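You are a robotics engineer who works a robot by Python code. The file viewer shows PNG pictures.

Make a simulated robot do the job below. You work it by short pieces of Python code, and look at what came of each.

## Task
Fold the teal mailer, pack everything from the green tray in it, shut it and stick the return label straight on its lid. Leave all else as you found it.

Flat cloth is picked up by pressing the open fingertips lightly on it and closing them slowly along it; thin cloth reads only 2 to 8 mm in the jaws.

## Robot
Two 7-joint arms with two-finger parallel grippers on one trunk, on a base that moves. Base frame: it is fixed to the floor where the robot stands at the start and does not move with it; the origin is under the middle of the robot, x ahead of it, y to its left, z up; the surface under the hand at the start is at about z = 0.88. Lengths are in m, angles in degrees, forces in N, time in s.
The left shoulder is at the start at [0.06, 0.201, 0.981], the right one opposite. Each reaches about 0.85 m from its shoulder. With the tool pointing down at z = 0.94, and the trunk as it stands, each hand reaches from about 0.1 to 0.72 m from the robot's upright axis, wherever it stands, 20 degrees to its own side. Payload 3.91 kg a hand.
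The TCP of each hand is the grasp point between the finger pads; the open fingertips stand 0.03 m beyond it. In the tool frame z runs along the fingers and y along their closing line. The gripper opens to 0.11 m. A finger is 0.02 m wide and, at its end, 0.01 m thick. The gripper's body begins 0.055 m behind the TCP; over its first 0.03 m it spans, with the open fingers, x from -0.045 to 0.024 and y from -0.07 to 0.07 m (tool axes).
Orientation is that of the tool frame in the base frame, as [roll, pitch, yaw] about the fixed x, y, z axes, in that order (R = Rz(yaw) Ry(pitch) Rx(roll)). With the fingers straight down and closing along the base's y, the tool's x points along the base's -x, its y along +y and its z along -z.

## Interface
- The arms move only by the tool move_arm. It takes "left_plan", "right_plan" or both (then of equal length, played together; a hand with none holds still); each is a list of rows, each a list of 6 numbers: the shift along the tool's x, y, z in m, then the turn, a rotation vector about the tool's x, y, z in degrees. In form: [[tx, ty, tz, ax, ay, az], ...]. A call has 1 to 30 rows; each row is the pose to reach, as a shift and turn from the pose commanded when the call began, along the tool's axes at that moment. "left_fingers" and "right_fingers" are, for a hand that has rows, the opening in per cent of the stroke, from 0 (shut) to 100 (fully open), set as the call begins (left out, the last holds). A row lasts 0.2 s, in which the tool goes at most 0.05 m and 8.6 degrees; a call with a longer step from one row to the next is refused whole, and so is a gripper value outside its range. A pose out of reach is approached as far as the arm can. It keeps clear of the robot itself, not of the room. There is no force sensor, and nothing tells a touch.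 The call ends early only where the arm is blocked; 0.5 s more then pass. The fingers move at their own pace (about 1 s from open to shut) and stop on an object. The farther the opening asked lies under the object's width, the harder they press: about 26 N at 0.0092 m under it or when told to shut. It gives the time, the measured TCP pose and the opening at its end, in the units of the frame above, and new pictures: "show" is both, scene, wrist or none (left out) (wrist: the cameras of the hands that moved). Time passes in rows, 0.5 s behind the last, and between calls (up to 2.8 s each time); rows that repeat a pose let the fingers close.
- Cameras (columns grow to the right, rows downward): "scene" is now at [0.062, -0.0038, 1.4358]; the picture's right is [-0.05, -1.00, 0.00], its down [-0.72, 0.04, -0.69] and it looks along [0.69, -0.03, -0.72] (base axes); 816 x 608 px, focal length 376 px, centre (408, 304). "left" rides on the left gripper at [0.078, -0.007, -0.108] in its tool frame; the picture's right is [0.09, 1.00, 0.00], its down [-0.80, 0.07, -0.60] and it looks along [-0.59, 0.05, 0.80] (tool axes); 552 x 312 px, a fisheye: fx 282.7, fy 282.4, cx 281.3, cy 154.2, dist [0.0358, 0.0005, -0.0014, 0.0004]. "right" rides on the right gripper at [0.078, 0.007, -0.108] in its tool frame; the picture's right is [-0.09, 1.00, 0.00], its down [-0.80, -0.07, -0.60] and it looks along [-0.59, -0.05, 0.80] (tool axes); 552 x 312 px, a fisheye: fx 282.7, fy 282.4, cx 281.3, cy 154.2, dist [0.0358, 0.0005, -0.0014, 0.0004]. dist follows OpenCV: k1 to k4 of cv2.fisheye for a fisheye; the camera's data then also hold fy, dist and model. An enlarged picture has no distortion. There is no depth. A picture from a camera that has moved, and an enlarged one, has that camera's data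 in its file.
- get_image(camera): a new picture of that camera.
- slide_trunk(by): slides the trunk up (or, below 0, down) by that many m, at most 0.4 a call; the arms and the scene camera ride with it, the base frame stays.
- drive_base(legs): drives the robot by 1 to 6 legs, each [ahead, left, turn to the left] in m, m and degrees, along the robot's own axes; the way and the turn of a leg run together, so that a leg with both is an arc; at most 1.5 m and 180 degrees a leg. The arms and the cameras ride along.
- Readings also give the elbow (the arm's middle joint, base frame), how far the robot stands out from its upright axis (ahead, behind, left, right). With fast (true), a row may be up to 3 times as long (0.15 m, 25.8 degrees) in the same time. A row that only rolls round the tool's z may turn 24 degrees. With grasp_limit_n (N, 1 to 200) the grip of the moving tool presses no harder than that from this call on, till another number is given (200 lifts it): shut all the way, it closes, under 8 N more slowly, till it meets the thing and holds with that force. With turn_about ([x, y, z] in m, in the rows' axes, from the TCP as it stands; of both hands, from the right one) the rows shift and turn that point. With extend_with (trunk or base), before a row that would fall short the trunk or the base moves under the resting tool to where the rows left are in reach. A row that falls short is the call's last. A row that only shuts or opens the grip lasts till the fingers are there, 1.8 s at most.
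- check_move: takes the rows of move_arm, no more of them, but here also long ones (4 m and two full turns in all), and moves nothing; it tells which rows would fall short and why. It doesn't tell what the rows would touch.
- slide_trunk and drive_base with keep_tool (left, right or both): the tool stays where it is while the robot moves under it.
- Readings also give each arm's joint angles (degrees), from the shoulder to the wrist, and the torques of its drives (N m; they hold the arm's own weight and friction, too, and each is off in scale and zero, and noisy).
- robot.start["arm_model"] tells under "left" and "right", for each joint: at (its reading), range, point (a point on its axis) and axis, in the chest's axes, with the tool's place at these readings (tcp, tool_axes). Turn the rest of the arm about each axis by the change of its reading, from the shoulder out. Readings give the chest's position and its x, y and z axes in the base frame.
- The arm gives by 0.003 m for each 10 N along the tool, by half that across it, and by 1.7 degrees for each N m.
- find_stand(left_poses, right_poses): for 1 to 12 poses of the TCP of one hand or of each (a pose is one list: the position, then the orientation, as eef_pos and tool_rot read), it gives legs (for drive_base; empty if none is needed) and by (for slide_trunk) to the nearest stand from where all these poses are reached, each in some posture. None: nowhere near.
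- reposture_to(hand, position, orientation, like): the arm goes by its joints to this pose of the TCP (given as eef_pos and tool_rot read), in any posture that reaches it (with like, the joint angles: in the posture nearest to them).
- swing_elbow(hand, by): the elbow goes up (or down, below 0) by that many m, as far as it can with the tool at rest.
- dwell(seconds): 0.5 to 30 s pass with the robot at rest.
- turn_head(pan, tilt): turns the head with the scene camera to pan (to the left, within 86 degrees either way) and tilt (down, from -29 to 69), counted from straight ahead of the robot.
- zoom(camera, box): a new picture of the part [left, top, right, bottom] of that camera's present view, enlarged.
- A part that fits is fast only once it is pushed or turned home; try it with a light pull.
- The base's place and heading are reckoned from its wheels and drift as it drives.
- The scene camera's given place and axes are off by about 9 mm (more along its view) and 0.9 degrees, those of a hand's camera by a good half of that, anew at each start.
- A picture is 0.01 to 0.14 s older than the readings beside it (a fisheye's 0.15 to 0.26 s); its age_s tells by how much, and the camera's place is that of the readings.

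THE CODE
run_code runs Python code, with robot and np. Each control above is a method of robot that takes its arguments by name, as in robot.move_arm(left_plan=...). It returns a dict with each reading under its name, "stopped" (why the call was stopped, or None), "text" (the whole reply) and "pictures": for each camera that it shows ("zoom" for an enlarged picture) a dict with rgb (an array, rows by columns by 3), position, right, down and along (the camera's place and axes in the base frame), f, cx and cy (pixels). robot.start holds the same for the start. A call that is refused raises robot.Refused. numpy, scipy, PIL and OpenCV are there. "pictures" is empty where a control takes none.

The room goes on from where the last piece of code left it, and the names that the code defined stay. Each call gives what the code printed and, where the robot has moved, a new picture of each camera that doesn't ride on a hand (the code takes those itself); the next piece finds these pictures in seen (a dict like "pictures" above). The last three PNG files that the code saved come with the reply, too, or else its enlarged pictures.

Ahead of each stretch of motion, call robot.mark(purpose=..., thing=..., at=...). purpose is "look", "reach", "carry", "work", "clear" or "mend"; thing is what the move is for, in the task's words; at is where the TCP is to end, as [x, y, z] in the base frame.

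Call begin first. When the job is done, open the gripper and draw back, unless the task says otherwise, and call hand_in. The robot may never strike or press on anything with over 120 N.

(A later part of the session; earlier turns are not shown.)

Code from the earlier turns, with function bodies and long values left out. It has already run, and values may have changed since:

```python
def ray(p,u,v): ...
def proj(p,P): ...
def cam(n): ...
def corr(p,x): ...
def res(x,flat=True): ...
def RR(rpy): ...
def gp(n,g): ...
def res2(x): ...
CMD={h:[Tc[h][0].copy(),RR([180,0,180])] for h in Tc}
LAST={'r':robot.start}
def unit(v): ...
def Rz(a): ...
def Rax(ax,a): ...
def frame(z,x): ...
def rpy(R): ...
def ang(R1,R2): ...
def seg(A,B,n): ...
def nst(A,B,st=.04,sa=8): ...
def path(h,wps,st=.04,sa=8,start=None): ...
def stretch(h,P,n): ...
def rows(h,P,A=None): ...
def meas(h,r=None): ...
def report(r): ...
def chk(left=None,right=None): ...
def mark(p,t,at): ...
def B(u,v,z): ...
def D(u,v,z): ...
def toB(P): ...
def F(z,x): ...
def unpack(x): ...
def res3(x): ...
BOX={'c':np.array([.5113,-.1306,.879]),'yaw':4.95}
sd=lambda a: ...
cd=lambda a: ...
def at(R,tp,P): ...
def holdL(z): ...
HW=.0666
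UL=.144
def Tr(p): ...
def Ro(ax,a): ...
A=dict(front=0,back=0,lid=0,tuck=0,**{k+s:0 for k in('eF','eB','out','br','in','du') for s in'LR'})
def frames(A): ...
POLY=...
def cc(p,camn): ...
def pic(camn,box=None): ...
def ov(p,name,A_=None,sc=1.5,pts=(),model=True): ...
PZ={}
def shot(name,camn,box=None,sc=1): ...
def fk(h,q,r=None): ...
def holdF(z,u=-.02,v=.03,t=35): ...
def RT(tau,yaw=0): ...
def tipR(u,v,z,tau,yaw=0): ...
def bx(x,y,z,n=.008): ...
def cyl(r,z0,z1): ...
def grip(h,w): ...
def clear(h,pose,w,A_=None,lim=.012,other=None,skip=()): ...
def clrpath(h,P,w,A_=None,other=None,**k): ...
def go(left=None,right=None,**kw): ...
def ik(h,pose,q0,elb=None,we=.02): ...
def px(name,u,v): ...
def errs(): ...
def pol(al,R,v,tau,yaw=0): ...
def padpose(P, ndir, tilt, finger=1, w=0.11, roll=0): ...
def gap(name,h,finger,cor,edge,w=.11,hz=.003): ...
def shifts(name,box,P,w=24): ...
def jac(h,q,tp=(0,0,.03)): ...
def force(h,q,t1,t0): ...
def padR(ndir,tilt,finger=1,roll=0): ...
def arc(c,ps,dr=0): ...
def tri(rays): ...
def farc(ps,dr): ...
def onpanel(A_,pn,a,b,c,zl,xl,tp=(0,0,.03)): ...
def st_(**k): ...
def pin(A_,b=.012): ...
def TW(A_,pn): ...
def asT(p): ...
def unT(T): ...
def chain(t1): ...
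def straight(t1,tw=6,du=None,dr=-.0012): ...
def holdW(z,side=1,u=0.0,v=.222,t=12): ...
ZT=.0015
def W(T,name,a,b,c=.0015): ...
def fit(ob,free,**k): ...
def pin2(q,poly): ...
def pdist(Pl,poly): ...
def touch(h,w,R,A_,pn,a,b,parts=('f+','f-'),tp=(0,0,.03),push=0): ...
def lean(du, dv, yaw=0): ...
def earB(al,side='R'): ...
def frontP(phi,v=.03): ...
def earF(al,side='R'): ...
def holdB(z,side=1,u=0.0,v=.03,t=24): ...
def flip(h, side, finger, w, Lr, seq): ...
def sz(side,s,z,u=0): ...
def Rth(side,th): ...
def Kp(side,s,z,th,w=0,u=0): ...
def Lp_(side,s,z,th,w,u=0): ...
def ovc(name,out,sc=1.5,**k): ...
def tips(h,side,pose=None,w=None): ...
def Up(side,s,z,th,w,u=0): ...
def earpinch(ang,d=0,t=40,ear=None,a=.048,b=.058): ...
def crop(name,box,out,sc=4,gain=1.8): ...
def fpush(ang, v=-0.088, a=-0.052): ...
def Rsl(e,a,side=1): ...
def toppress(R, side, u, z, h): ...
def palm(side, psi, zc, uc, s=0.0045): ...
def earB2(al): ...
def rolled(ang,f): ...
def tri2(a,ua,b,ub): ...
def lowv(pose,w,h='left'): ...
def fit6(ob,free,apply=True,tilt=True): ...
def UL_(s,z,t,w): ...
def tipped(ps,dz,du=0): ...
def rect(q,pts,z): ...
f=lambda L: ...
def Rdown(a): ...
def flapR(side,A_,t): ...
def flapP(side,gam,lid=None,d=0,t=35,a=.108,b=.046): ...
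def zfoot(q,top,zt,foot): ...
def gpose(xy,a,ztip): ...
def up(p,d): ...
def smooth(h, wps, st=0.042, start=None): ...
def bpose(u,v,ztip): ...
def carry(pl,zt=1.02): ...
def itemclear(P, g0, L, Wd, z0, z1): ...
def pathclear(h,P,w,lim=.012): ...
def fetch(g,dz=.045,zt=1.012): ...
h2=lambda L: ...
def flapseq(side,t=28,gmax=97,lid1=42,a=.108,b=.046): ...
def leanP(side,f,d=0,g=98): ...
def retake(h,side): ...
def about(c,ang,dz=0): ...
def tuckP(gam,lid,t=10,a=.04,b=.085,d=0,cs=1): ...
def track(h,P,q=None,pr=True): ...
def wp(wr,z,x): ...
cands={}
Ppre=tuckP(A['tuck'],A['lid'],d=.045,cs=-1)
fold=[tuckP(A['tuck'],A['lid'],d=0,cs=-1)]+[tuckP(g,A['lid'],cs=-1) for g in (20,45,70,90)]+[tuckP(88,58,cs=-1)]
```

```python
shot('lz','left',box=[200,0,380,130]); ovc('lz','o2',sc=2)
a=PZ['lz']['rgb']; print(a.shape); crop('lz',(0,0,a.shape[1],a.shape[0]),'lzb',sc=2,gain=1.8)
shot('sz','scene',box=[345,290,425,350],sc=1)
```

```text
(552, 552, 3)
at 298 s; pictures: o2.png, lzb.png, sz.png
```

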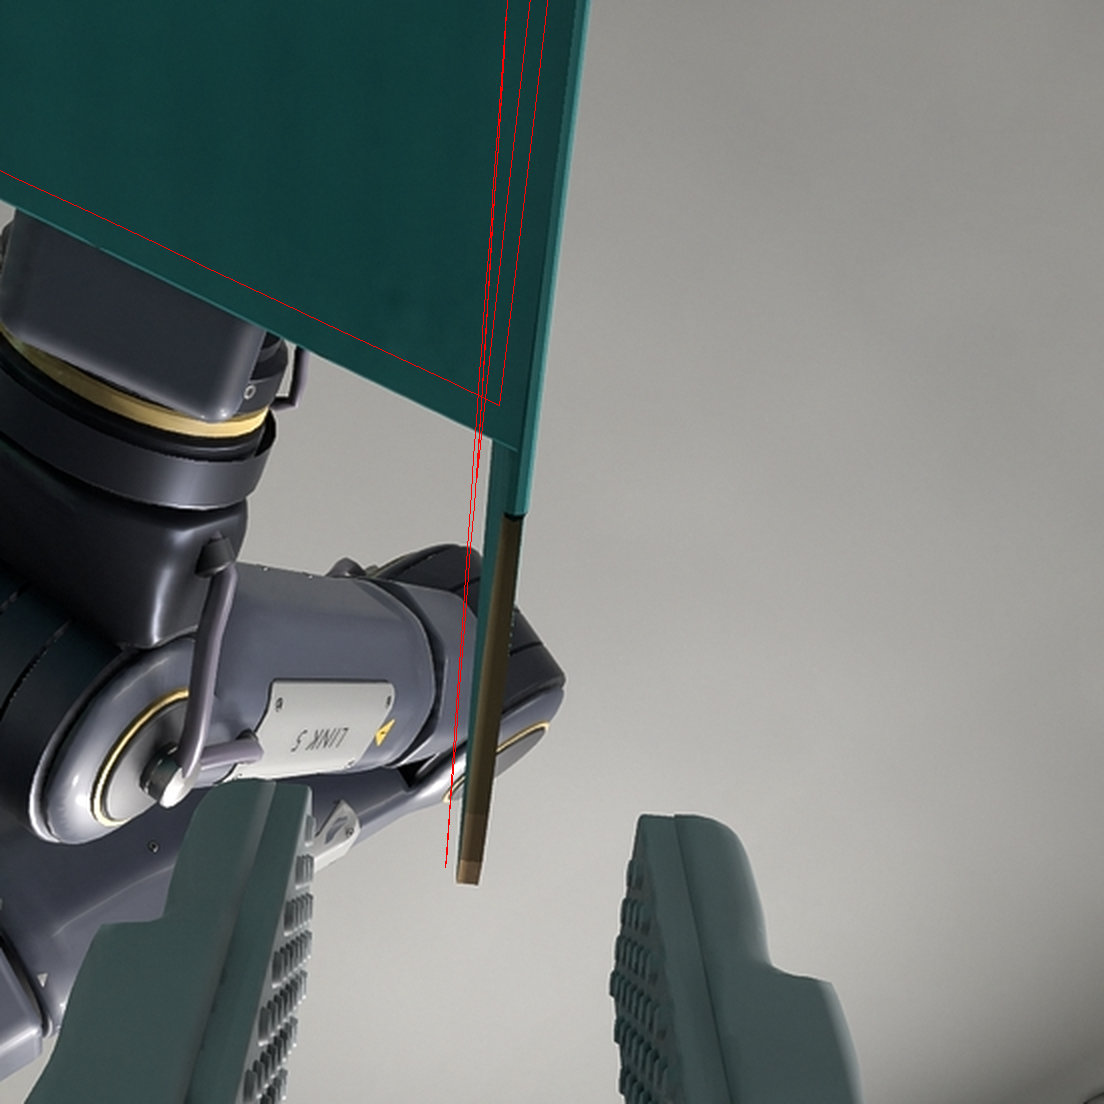

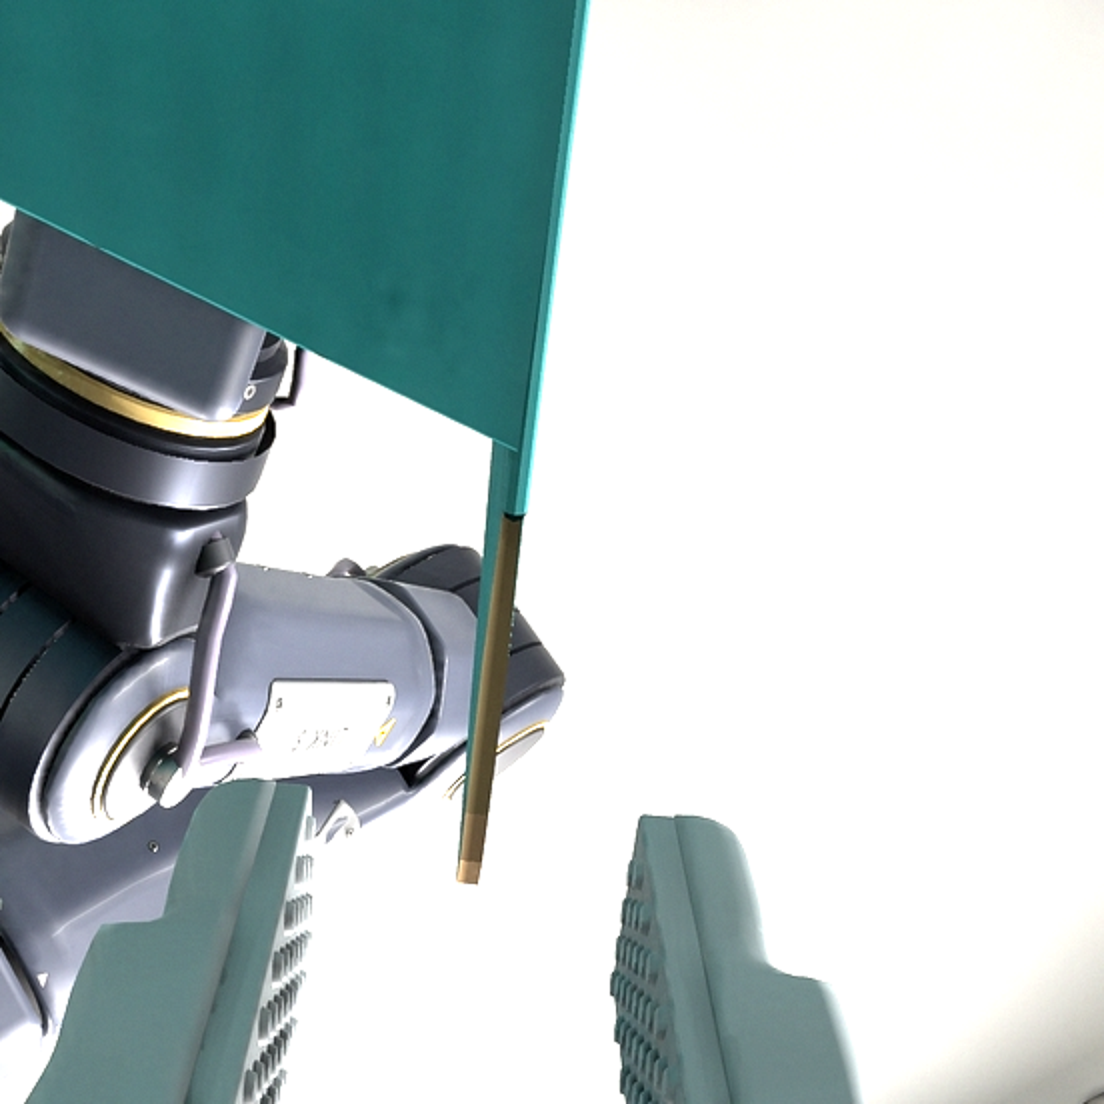

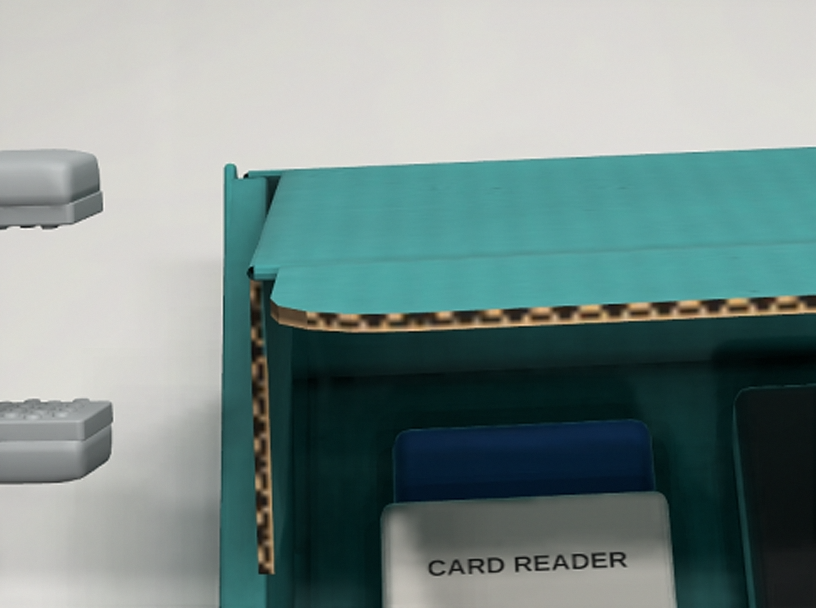

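```python
X=tri2('lz',(257,258),'sz',(252,272)); print(X)
X=X[0] if isinstance(X,tuple) else X
T=TW(A,'lid'); print('lid coords',np.round(T[:3,:3].T@(X-T[:3,3]),4))
X2=tri2('lz',(258,225),'sz',(251,281)); X2=X2[0] if isinstance(X2,tuple) else X2
print('dust corner',np.round(T[:3,:3].T@(X2-T[:3,3]),4))
X3=tri2('lz',(234,440),'sz',(290,317)); X3=X3[0] if isinstance(X3,tuple) else X3
print('tuck corner',np.round(T[:3,:3].T@(X3-T[:3,3]),4))
# finger check
for nm,uvl,uvs in (('outer tip',(322,408),(103,200)),('inner tip',(154,392),(112,415))):
    Xf=tri2('lz',uvl,'sz',uvs); Xf=Xf[0] if isinstance(Xf,tuple) else Xf
    p,R=CMD['left']; print(nm,np.round(R.T@(Xf-p),4))
p,R=CMD['left']; print('corner in tool',np.round(R.T@(X-p),4))
for nm,uv in (('lz',None),('sz',None)):
    q=cc(PZ[nm],PZ[nm]['cam'])
    for sx in(.01,-.01):
        for sy in(.0152,-.0152): print(nm,sx,sy,np.round(proj(q,p+R@np.array([sx,sy,.03]))[0]))
print(UL,HW,ZT)
```

```text
(array([ 0.4739, -0.099 ,  1.0439]), np.float64(0.00019744167355747205))
lid coords [ 0.1469  0.105  -0.0027]
dust corner [ 0.1403  0.1056 -0.0011]
tuck corner [ 0.1993  0.0962 -0.0034]
outer tip [0.0113 0.0176 0.0292]
inner tip [ 0.0112 -0.0168  0.0293]
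corner in tool [0.033  0.0026 0.0488]
lz 0.01 0.0152 [311. 411.]
lz 0.01 -0.0152 [155. 399.]
lz -0.01 0.0152 [298. 498.]
lz -0.01 -0.0152 [154. 486.]
sz 0.01 0.0152 [106. 218.]
sz 0.01 -0.0152 [115. 398.]
sz -0.01 0.0152 [ 74. 232.]
sz -0.01 -0.0152 [ 82. 418.]
0.144 0.0666 0.0015
at 298 s; pictures: none, as the robot has not moved
```

```python
UL=.147; A['lid']=50.05; A['tuck']=-.8
POLY['lid']=[(0,-.105),(0,.105),(UL,.105),(UL,-.105)]
for s,g in(('L',1),('R',-1)):
    POLY['du'+s]=[(0.002,0),(0.008,g*.017),(0.025,g*.036),(0.063,g*.059),(0.1205,g*.059),(0.140,0)]
ovc('lz','o2',sc=1.5)
Pg=tuckP(A['tuck'],A['lid'],d=0,cs=-1,a=.039,b=.085)
print(clear('left',Pg,.003,lim=.012), clear('left',tuckP(85,A['lid'],cs=-1,a=.039,b=.085),.003,A_=st_(tuck=85),lim=.012))
mark('reach','tuck flap of the mailer',Pg[0])
go(left=path('left',[Pg],st=.02),lf=20,quiet=True)
go(left=[Pg,Pg],lf=0,grasp_limit_n=200)
errs()
shot('lz2','left',box=[180,20,380,200]); shot('s1','scene',box=[320,260,520,410])
```

```text
{'f+:tuck': 0, 'f-:tuck': 0} {'f+:tuck': 0, 'f-:tuck': 0, 'f-:duL': 1}
left pos [ 0.4479 -0.0919  1.0667] err mm [0.1 0.1 0.3] rot err [-0.1 -0.3  0. ] w 0.0022 q [32.9, 53.2, 36.3, 96.7, -130.2, -69.2, -0.5]
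right pos [ 0.5003 -0.3056  0.9831] err mm [-0.1  0.3  0.4] rot err [-0.2  0.1  0. ] w 0.0024 q [39.1, 51.4, 51.2, 135.5, -162.7, 72.1, 120.5]
left cam err [0.  1.6 0.5] torq [-4.77, -14.04, 5.59, -1.66, 0.62, -0.73, 0.18]
right cam err [-0.2  0.1  0.3] torq [-3.16, -11.97, 4.59, -1.92, -1.06, 0.41, -0.12]
at 301 s; pictures: scene, o2.png, lz2.png, s1.png
```

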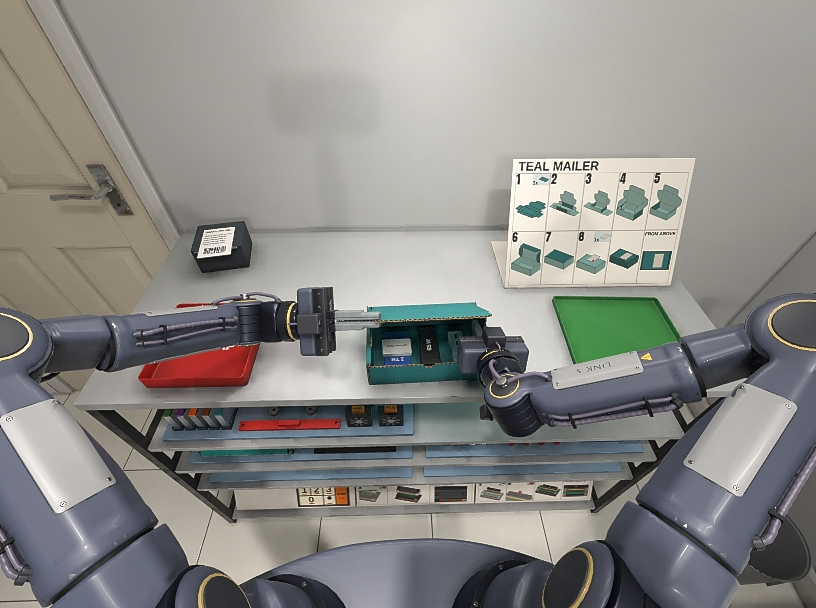

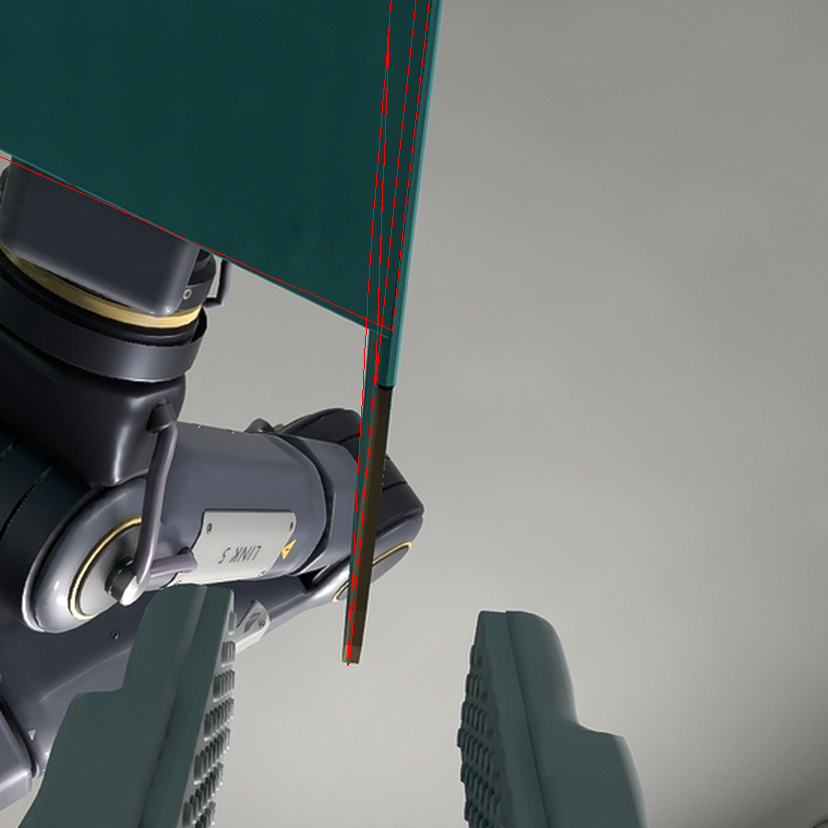

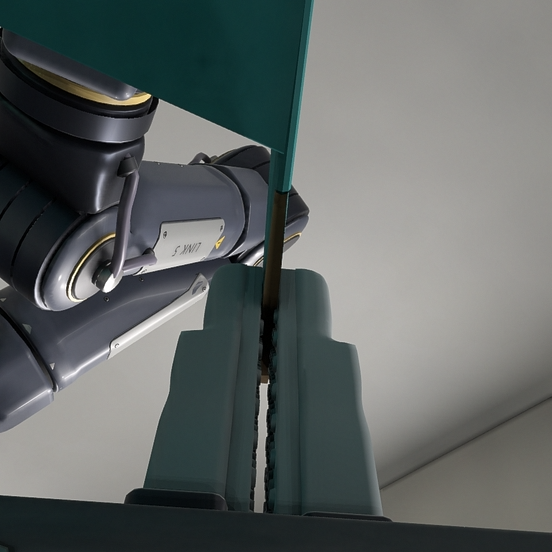

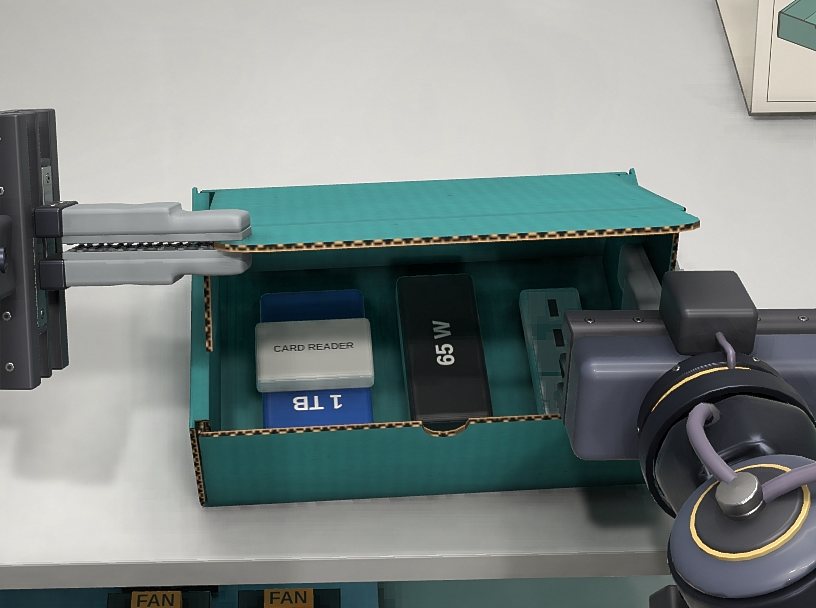

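```python
for g in (0,8,12,16,20,25): print(g,clear('right',tuple(CMD['right']),.003,A_=st_(tuck=g),lim=.03))
p,R=CMD['right']
P=[(p-d*R[:,2],R) for d in (.02,.04,.06,.07)]
print(robot.check_move(right_plan=rows('right',P))['text'])
for P_ in P: print(clear('right',P_,.018,A_=st_(tuck=14),lim=.015))
# V pose
def Vpose(gam,lid,s=.032,l=.025,v=.03,cs=1,back=0,side=0):
    A_=st_(tuck=gam,lid=lid); Tt=TW(A_,'tuck'); Tl=TW(A_,'lid')
    Pa=(Tt@np.array([s,v,-.0015,1]))[:3]; Pb=(Tl@np.array([UL-l,v,-.0015,1]))[:3]
    y=unit(Pb-Pa); z=np.cross(D(0,1,0),y); z=z if z@D(1,0,-1)>0 else -z
    R=frame(z,D(0,-cs,0)); return ((Pa+Pb)/2-(.03+back)*z,R),np.linalg.norm(Pb-Pa)
for g,l_ in((85,55),(100,55),(100,70),(100,75)):
    Pv,w=Vpose(g,l_); print(g,l_,np.round(toB(Pv[0][None])[0],3),np.round(Rz(-BOX['yaw'])@Pv[1][:,2],2),round(w,4))
    for cs in(1,-1):
        Pv,w=Vpose(g,l_,cs=cs); q,e,pts=ik('right',Pv,np.array(LAST['r']['right_joint angles'])); print('   ',cs,np.round(q),round(e,4),np.round(pts[3],2),clear('right',Pv,w,A_=st_(tuck=g,lid=l_),lim=.012,other=('left',tuckP(85,55,cs=-1,a=.039),.003)))
```

```text
0 {'f+:lid': 20, 'f+:outR': 19, 'f+:brR': 14, 'f+:inR': 14, 'f+:duR': 1, 'f-:lid': 21, 'f-:eFR': 28, 'f-:outR': 13, 'f-:brR': 11, 'f-:inR': 13, 'f-:duR': 0, 'body:lid': 27, 'body:tuck': 14}
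8 {'f+:lid': 20, 'f+:outR': 19, 'f+:brR': 14, 'f+:inR': 14, 'f+:duR': 1, 'f-:lid': 21, 'f-:eFR': 28, 'f-:outR': 13, 'f-:brR': 11, 'f-:inR': 13, 'f-:duR': 0, 'body:lid': 27, 'body:tuck': 11}
12 {'f+:lid': 20, 'f+:outR': 19, 'f+:brR': 14, 'f+:inR': 14, 'f+:duR': 1, 'f-:lid': 21, 'f-:eFR': 28, 'f-:outR': 13, 'f-:brR': 11, 'f-:inR': 13, 'f-:duR': 0, 'body:lid': 27, 'body:tuck': 9}
16 {'f+:lid': 20, 'f+:outR': 19, 'f+:brR': 14, 'f+:inR': 14, 'f+:duR': 1, 'f-:lid': 21, 'f-:eFR': 28, 'f-:outR': 13, 'f-:brR': 11, 'f-:inR': 13, 'f-:duR': 0, 'body:lid': 27, 'body:tuck': 8}
20 {'f+:lid': 20, 'f+:outR': 19, 'f+:brR': 14, 'f+:inR': 14, 'f+:duR': 1, 'f-:lid': 21, 'f-:eFR': 28, 'f-:outR': 13, 'f-:brR': 11, 'f-:inR': 13, 'f-:duR': 0, 'body:lid': 27, 'body:tuck': 6}
25 {'f+:lid': 20, 'f+:outR': 19, 'f+:brR': 14, 'f+:inR': 14, 'f+:duR': 1, 'f-:lid': 21, 'f-:eFR': 28, 'f-:outR': 13, 'f-:brR': 11, 'f-:inR': 13, 'f-:duR': 0, 'body:lid': 27, 'body:tuck': 1}
every row is in reach
{'f+:duR': 8, 'f-:duR': 6, 'body:tuck': 10}
{'f+:duR': 8, 'f-:duR': 6, 'body:tuck': 14}
{'f+:duR': 11, 'f-:duR': 9}
{}
85 55 [-0.05   0.03   0.165] [ 0.22  0.   -0.98] 0.0443
    1 [ 17.  68.  86.  96. -85. 101. -17.] 0.0 [ 0.38 -0.48  1.17] {'f+:tuck': 0, 'f-:lid': 0}
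    -1 [ 17.  63.  81.  96. -81.  95. 163.] 0.0 [ 0.37 -0.48  1.2 ] {'f+:lid': 0, 'f-:tuck': 0}
100 55 [-0.051  0.03   0.161] [ 0.37  0.   -0.93] 0.0393
    1 [ 18.  62.  82. 103. -89.  92. -12.] 0.0 [ 0.36 -0.49  1.2 ] {'f+:tuck': 0, 'f-:lid': 0}
    -1 [ 18.  61.  81. 103. -89.  91. 168.] 0.0 [ 0.36 -0.49  1.2 ] {'f+:lid': 0, 'f-:tuck': 0}
100 70 [-0.071  0.03   0.125] [ 0.6 -0.  -0.8] 0.0393
    1 [  15.   51.   65.  120. -101.   75.    7.] 0.0 [ 0.33 -0.49  1.26] {'f+:tuck': 0, 'f-:lid': 0}
    -1 [  22.   88.   95.  120. -123.  113.  172.] 0.0 [ 0.39 -0.47  1.05] {'f+:lid': 0, 'f-:tuck': 0}
100 75 [-0.076  0.03   0.112] [ 0.67  0.   -0.74] 0.0393
    1 [  11.   49.   57.  124. -108.   71.   16.] 0.0 [ 0.33 -0.47  1.27] {'f+:front': 3, 'f+:tuck': 0, 'f-:lid': 0}
    -1 [  23.   92.   93.  124. -133.  115.  172.] 0.0 [ 0.39 -0.47  1.02] {'f+:lid': 0, 'f-:front': 3, 'f-:tuck': 0}
at 301 s; pictures: scene
```

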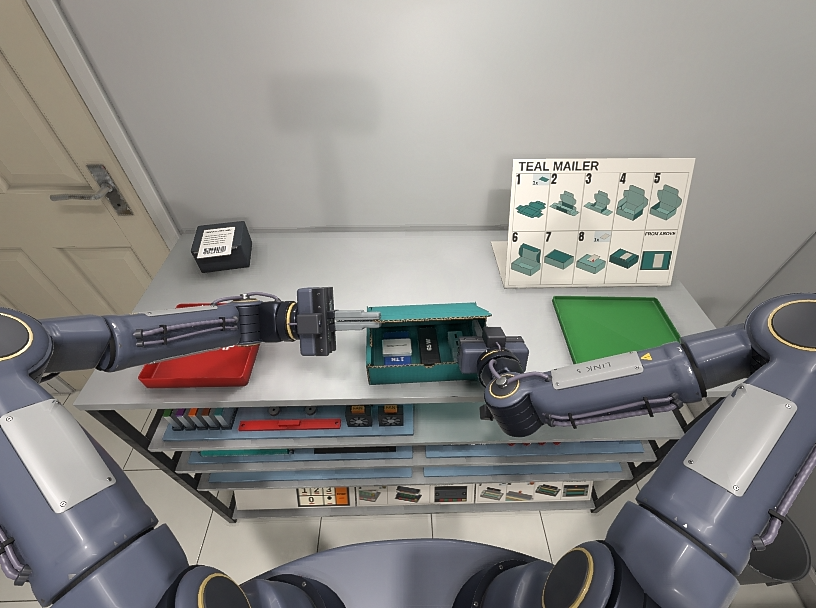

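```python
TP=lambda g,l=None,**k: tuckP(g,A['lid'] if l is None else l,cs=-1,a=.039,b=.085,**k)
mark('work','tuck flap of the mailer',TP(16)[0])
go(left=[TP(g) for g in (4,10,16)])
A['tuck']=16
errs()
shot('lz2','left',box=[180,20,380,200]); ovc('lz2','o2',sc=1.5); shot('s1','scene',box=[320,260,520,410])
```

```text
left pos [ 0.4428 -0.0935  1.0589] err mm [ 0.4 -1.   0.7] rot err [ 0.   0.1 -0. ] w 0.002 q [33.7, 53.6, 37.6, 96.8, -134.2, -68.0, -14.7]
right pos [ 0.5018 -0.3041  0.9801] err mm [ 1.4  1.8 -2.6] rot err [-0.1 -0.1  0.3] w 0.0024 q [39.2, 51.6, 51.0, 135.4, -163.2, 72.2, 120.6]
left cam err [-0.7  0.9  1.7] torq [-4.55, -13.41, 5.33, -2.28, 0.34, -0.29, -0.13]
right cam err [-0.5 -0.3 -0.8] torq [-3.47, -12.62, 5.16, -2.27, -1.32, 0.68, -0.12]
at 302 s; pictures: scene, lz2.png, o2.png, s1.png
```

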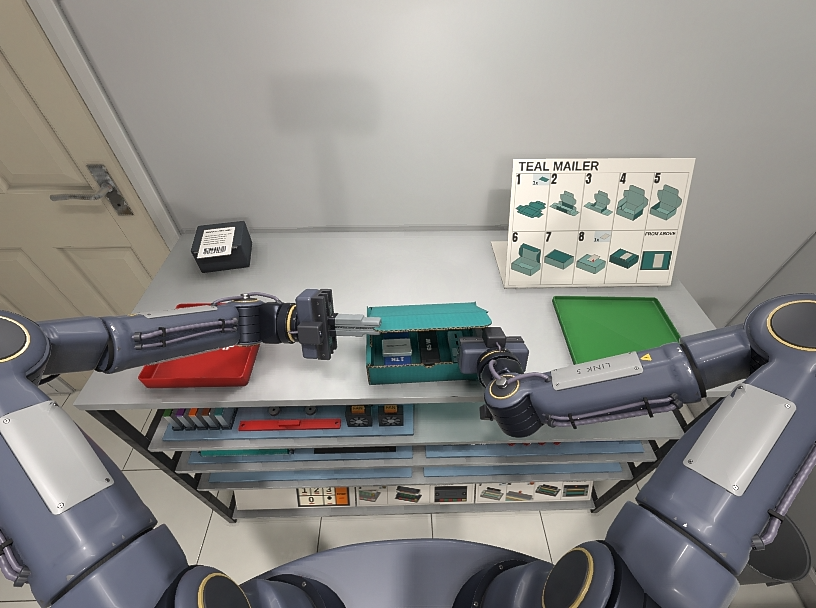

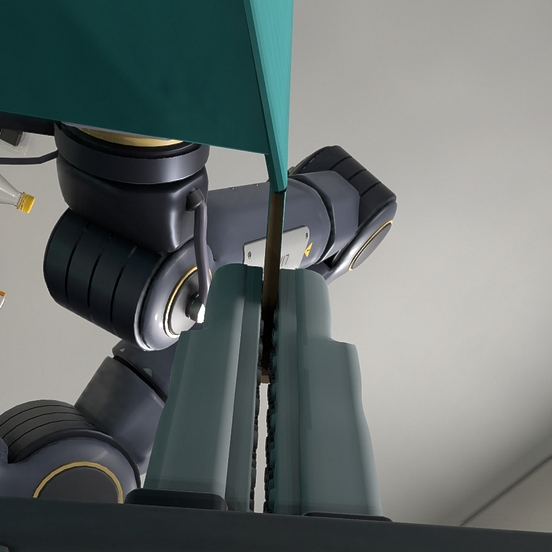

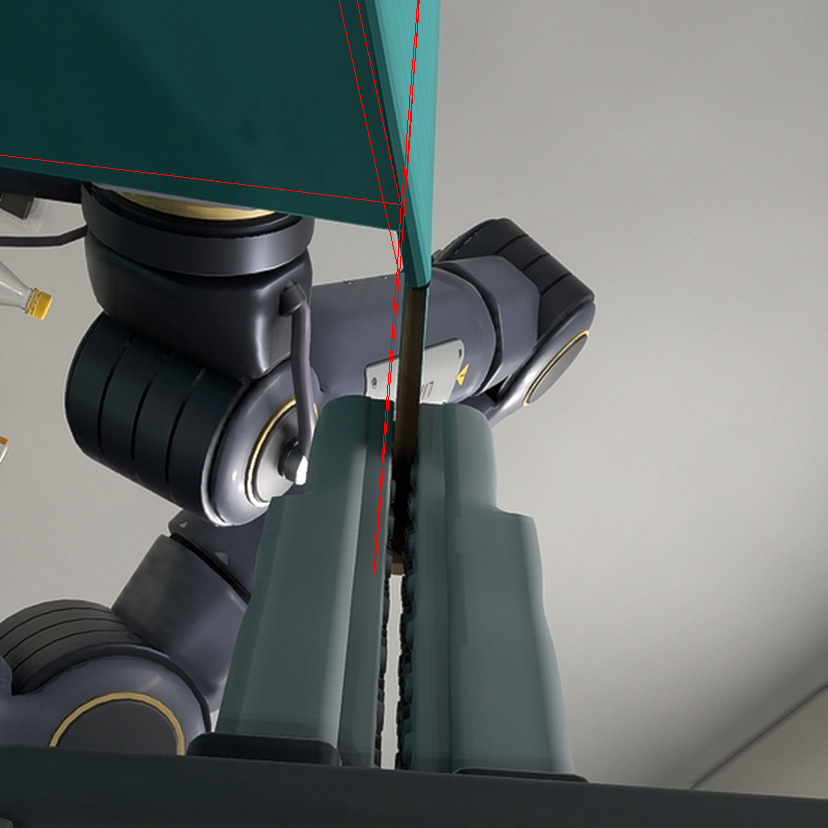

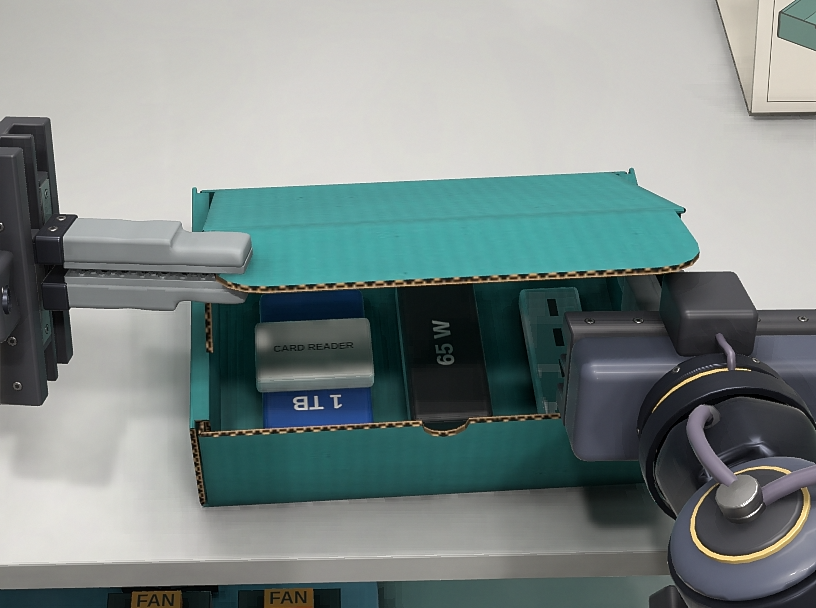

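```python
def Vpose(gam,lid,s=.032,w=.04,v=.03,back=0):
    c=np.cos(np.radians(180-gam)); l=s*c+np.sqrt(w*w-s*s*(1-c*c))
    A_=st_(tuck=gam,lid=lid); Tt=TW(A_,'tuck'); Tl=TW(A_,'lid')
    Pa=(Tt@np.array([s,v,-.0015,1]))[:3]; Pb=(Tl@np.array([UL-l,v,-.0015,1]))[:3]
    y=unit(Pb-Pa); z=np.cross(D(0,1,0),y); z=z if z@D(1,0,-1)>0 else -z
    return ((Pa+Pb)/2-(.03+back)*z,frame(z,D(0,-1,0)))
p,R=CMD['right']; o=D(0,-1,0)
out1=[(p+o*.002,R)]*3+[(p+o*.002-d*R[:,2],R) for d in (.02,.05)]
Pw=Vpose(85,58,v=.02,back=.05); print(np.round(toB(Pw[0][None]),3))
Wa=(p+o*.01-.085*R[:,2],R)
Wb=(B(-.135,-.13,.2),F((.72,.1,-.68),(-.5,-.6,-.6)))
Wc=(B(-.10,-.04,.245),F((.45,.05,-.9),(-.2,-1,-.1)))
PR_=out1+smooth('right',[Wa,Wb,Wc,Pw],start=out1[-1]); print(len(PR_))
n0=11
gs=np.linspace(16,85,len(PR_)-n0+1)[1:]; ls=np.linspace(A['lid'],58,len(PR_)-n0+1)[1:]
st=[(16,A['lid'])]*n0+list(zip(gs,ls))
PL_=[TP(g,l) for g,l in st]
for i,(P_,(g,l)) in enumerate(zip(PR_,st)): print(i,round(g),clear('right',P_,.02 if i<9 else .04,A_=st_(tuck=g,lid=l),lim=.022,other=('left',PL_[i],.003)))
track('right',PR_)
r=chk(PL_,PR_)
print(clear('left',PL_[-1],.003,A_=st_(tuck=85,lid=58),lim=.02))
```

```text
[[-0.075  0.02   0.206]]
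20
0 16 {'f+:lid': 20, 'f+:brR': 18, 'f+:inR': 18, 'f+:duR': 7, 'f-:outR': 13, 'f-:brR': 11, 'f-:inR': 13, 'f-:duR': 9, 'body:tuck': 8}
1 16 {'f+:lid': 20, 'f+:brR': 18, 'f+:inR': 18, 'f+:duR': 7, 'f-:outR': 13, 'f-:brR': 11, 'f-:inR': 13, 'f-:duR': 9, 'body:tuck': 8}
2 16 {'f+:lid': 20, 'f+:brR': 18, 'f+:inR': 18, 'f+:duR': 7, 'f-:outR': 13, 'f-:brR': 11, 'f-:inR': 13, 'f-:duR': 9, 'body:tuck': 8}
3 16 {'f+:duR': 7, 'f-:outR': 20, 'f-:brR': 18, 'f-:inR': 20, 'f-:duR': 9, 'body:tuck': 9}
4 16 {'f+:duR': 7, 'f-:duR': 9, 'body:tuck': 20}
5 16 {}
6 16 {}
7 16 {}
8 16 {}
9 16 {}
10 16 {}
11 24 {'f+:tuck': 17}
12 31 {'f+:tuck': 20}
13 39 {}
14 47 {}
15 54 {}
16 62 {}
17 70 {}
18 77 {}
19 85 {}
0 [  40.   51.   51.  135. -163.   71.  121.] 0.0 elb [ 0.29 -0.59  1.22]
3 [  40.   49.   53.  139. -161.   73.  121.] 0.0 elb [ 0.28 -0.59  1.23]
6 [  51.   25.   65.  150. -150.   57.  119.] 0.0 elb [ 0.18 -0.58  1.33]
9 [  54.   -9.   59.  143. -157.   12.  123.] 0.0 elb [ 0.04 -0.45  1.41]
12 [  62.  -20.   66.  133. -164.  -15.  118.] 0.0 elb [ 0.02 -0.39  1.41]
15 [  78.  -28.   85.  119. -164.  -34.  108.] 0.0 elb [ 0.03 -0.34  1.41]
18 [  96.  -39.  106.  105. -162.  -48.   99.] 0.0 elb [ 0.08 -0.27  1.4 ]
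19 [  99.  -42.  110.  102. -162.  -49.   97.] 0.0 elb [ 0.09 -0.25  1.39]
every row is in reach
{'f+:tuck': 0, 'f+:duL': 18, 'f-:tuck': 0, 'f-:duL': 1}
at 302 s; pictures: scene
```

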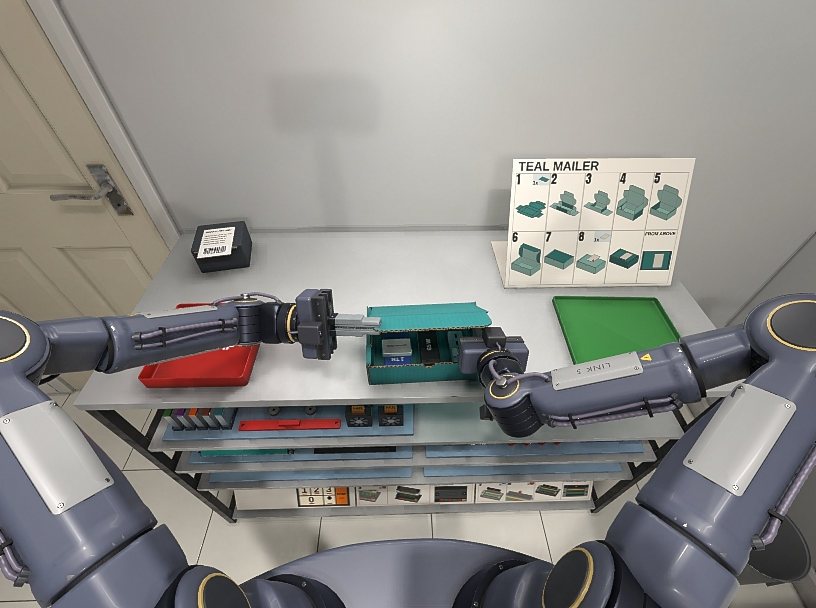

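```python
mark('work','tuck flap of the mailer',PL_[-1][0])
go(PL_,PR_,rf=18)
A['tuck']=85; A['lid']=58; A['duR']=88
errs()
shot('l1','left',sc=2); shot('r1','right',sc=2); shot('s1','scene',box=[320,260,520,410])
```

```text
left pos [ 0.4393 -0.0913  1.0014] err mm [-0.8  1.5  0.4] rot err [0.1 0.6 0.4] w 0.002 q [35.8, 54.5, 38.6, 99.7, -143.9, -56.0, -88.2]
right pos [ 0.4427 -0.1858  1.0829] err mm [ 0.4  1.7 -2.9] rot err [-0.1  0.   0.2] w 0.0203 q [94.6, -53.3, 96.7, 102.8, -143.0, -54.7, 82.4]
left cam err [0.3 2.7 0.1] torq [-5.46, -14.23, 6.85, -1.31, 0.79, -1.08, -0.1]
right cam err [-0.7  1.9 -1.8] torq [-1.71, 9.2, -3.52, -6.45, -0.05, 0.39, -0.19]
at 309 s; pictures: scene, l1.png, r1.png, s1.png
```

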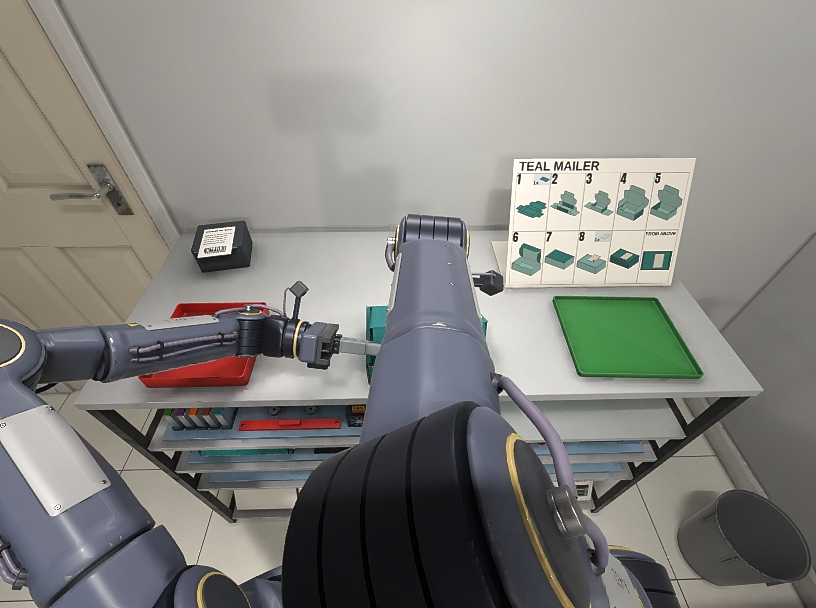

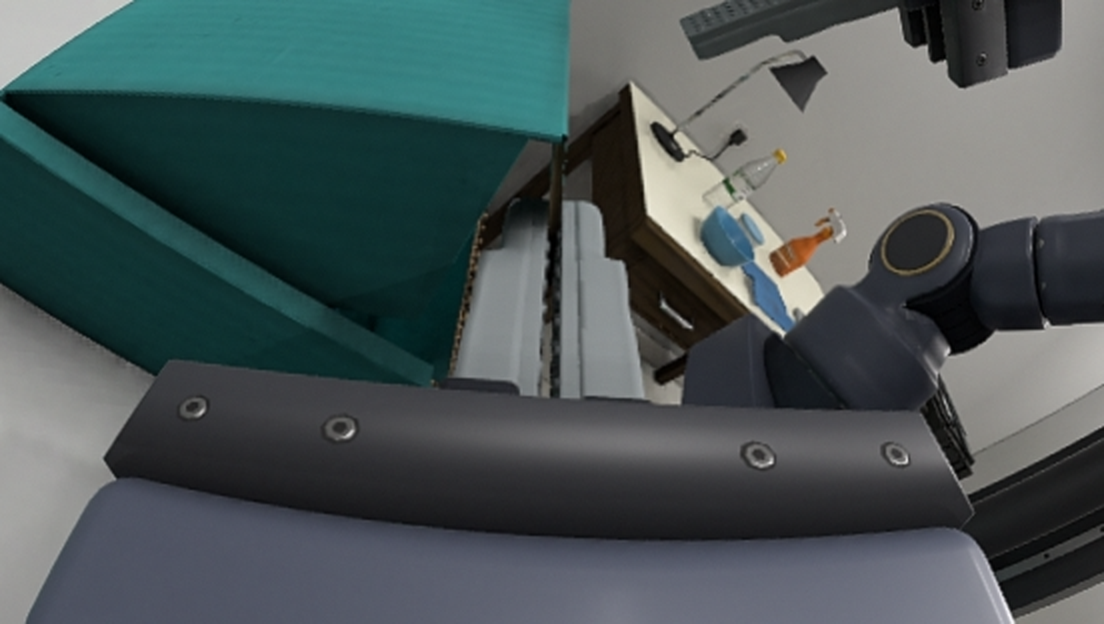

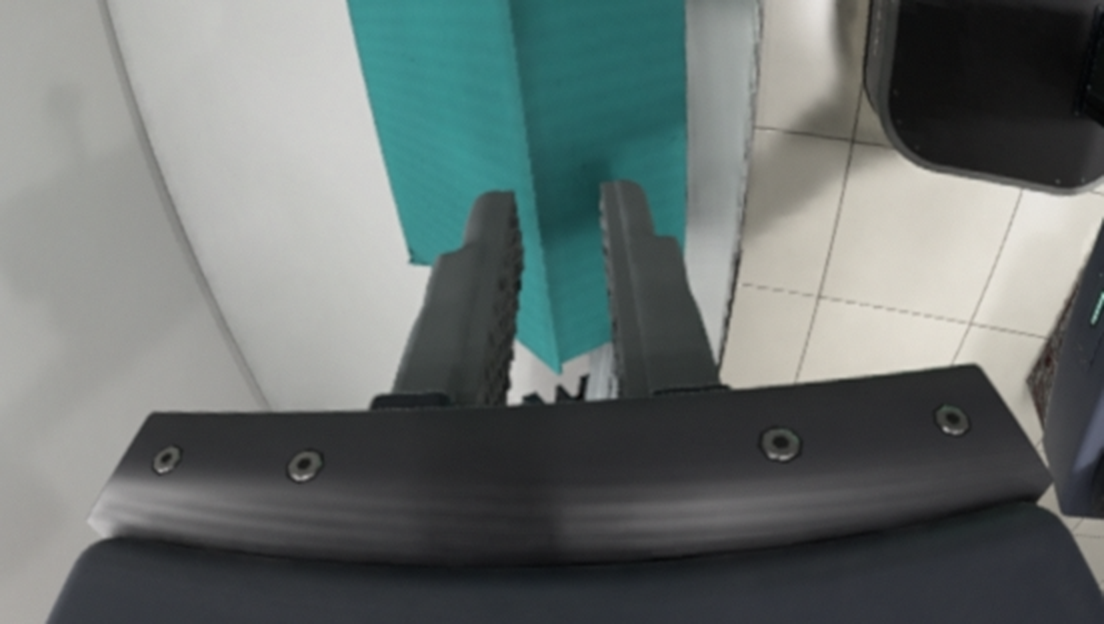

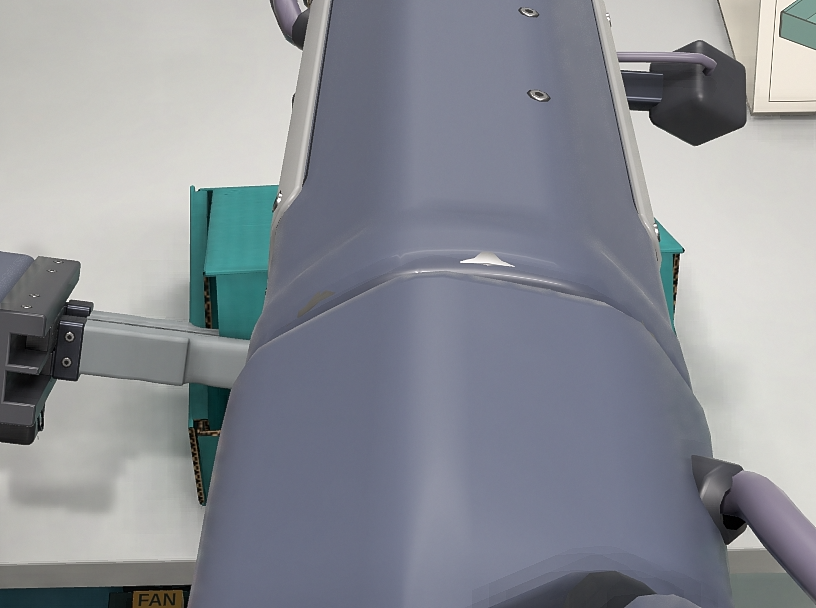

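```python
qR=np.array(LAST['r']['right_joint angles']); print(LAST['r']['right_elbow'], PZ['s1']['position'])
def circle(h,pose,q,angs):
    p,R,pts=fk(h,q); S=pts[1]; W=pts[5]; ax=unit(W-S); E=pts[3]; out=[]
    for a in angs:
        e_=S+Rax(ax,a)@(E-S); q,err,pts=ik(h,pose,q,elb=e_,we=.01); out.append(q); print(a,np.round(q),round(err,4),np.round(pts[3],2))
    return out
_=circle('right',tuple(CMD['right']),qR,(10,20,30,40,50,60,80))
Pv=[Vpose(g,l,v=.02) for g,l in((85,58),(95,58),(102,58),(102,66),(102,74))]
print(robot.check_move(right_plan=rows('right',Pv))['text'])
q=qR
for P_ in Pv:
    q,e,pts=ik('right',P_,q); print(np.round(q),np.round(pts[3],2))
_=circle('right',Pv[-1],q,(10,20,30,40,50,60,80))
ovc('l1','o1',sc=2.5); ovc('r1','o2',sc=2.5)
```

```text
[0.0738, -0.1897, 1.3637] [ 0.0519 -0.178   1.5355]
10 [  96.  -46.  104.  103. -154.  -51.   91.] 0.0 [ 0.08 -0.23  1.38]
20 [  99.  -40.  111.  103. -164.  -49.   99.] 0.0 [ 0.09 -0.26  1.4 ]
30 [  99.  -40.  111.  103. -164.  -49.   99.] 0.0 [ 0.09 -0.26  1.4 ]
40 [  99.  -40.  111.  103. -164.  -49.   99.] 0.0 [ 0.09 -0.26  1.4 ]
50 [  99.  -40.  111.  103. -164.  -49.   99.] 0.0 [ 0.09 -0.26  1.4 ]
60 [  99.  -40.  111.  103. -164.  -49.   99.] 0.0 [ 0.09 -0.26  1.4 ]
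80 [  99.  -40.  111.  103. -164.  -49.   99.] 0.0 [ 0.09 -0.26  1.4 ]
every row is in reach
[ 101.  -56.  103.  104. -139.  -48.   79.] [ 0.1  -0.18  1.35]
[ 102.  -56.  104.  104. -138.  -48.   79.] [ 0.11 -0.18  1.35]
[ 103.  -57.  104.  102. -138.  -49.   79.] [ 0.12 -0.17  1.35]
[  99.  -56.  106.  111. -133.  -34.   76.] [ 0.1  -0.18  1.35]
[  99.  -53.  113.  119. -128.  -16.   71.] [ 0.09 -0.19  1.36]
10 [ 104.  -45.  123.  119. -164.  -11.  103.] 0.0 [ 0.11 -0.23  1.38]
20 [ 104.  -45.  123.  119. -164.  -11.  104.] 0.0 [ 0.11 -0.23  1.38]
30 [ 104.  -45.  123.  119. -164.  -11.  104.] 0.0 [ 0.11 -0.23  1.38]
40 [ 104.  -45.  123.  119. -164.  -11.  104.] 0.0 [ 0.11 -0.23  1.38]
50 [ 104.  -45.  123.  119. -164.  -11.  104.] 0.0 [ 0.11 -0.23  1.38]
60 [ 104.  -45.  123.  119. -164.  -11.  104.] 0.0 [ 0.11 -0.23  1.38]
80 [ 104.  -45.  123.  119. -164.  -11.  104.] 0.0 [ 0.11 -0.23  1.38]
at 309 s; pictures: scene, o1.png, o2.png
```

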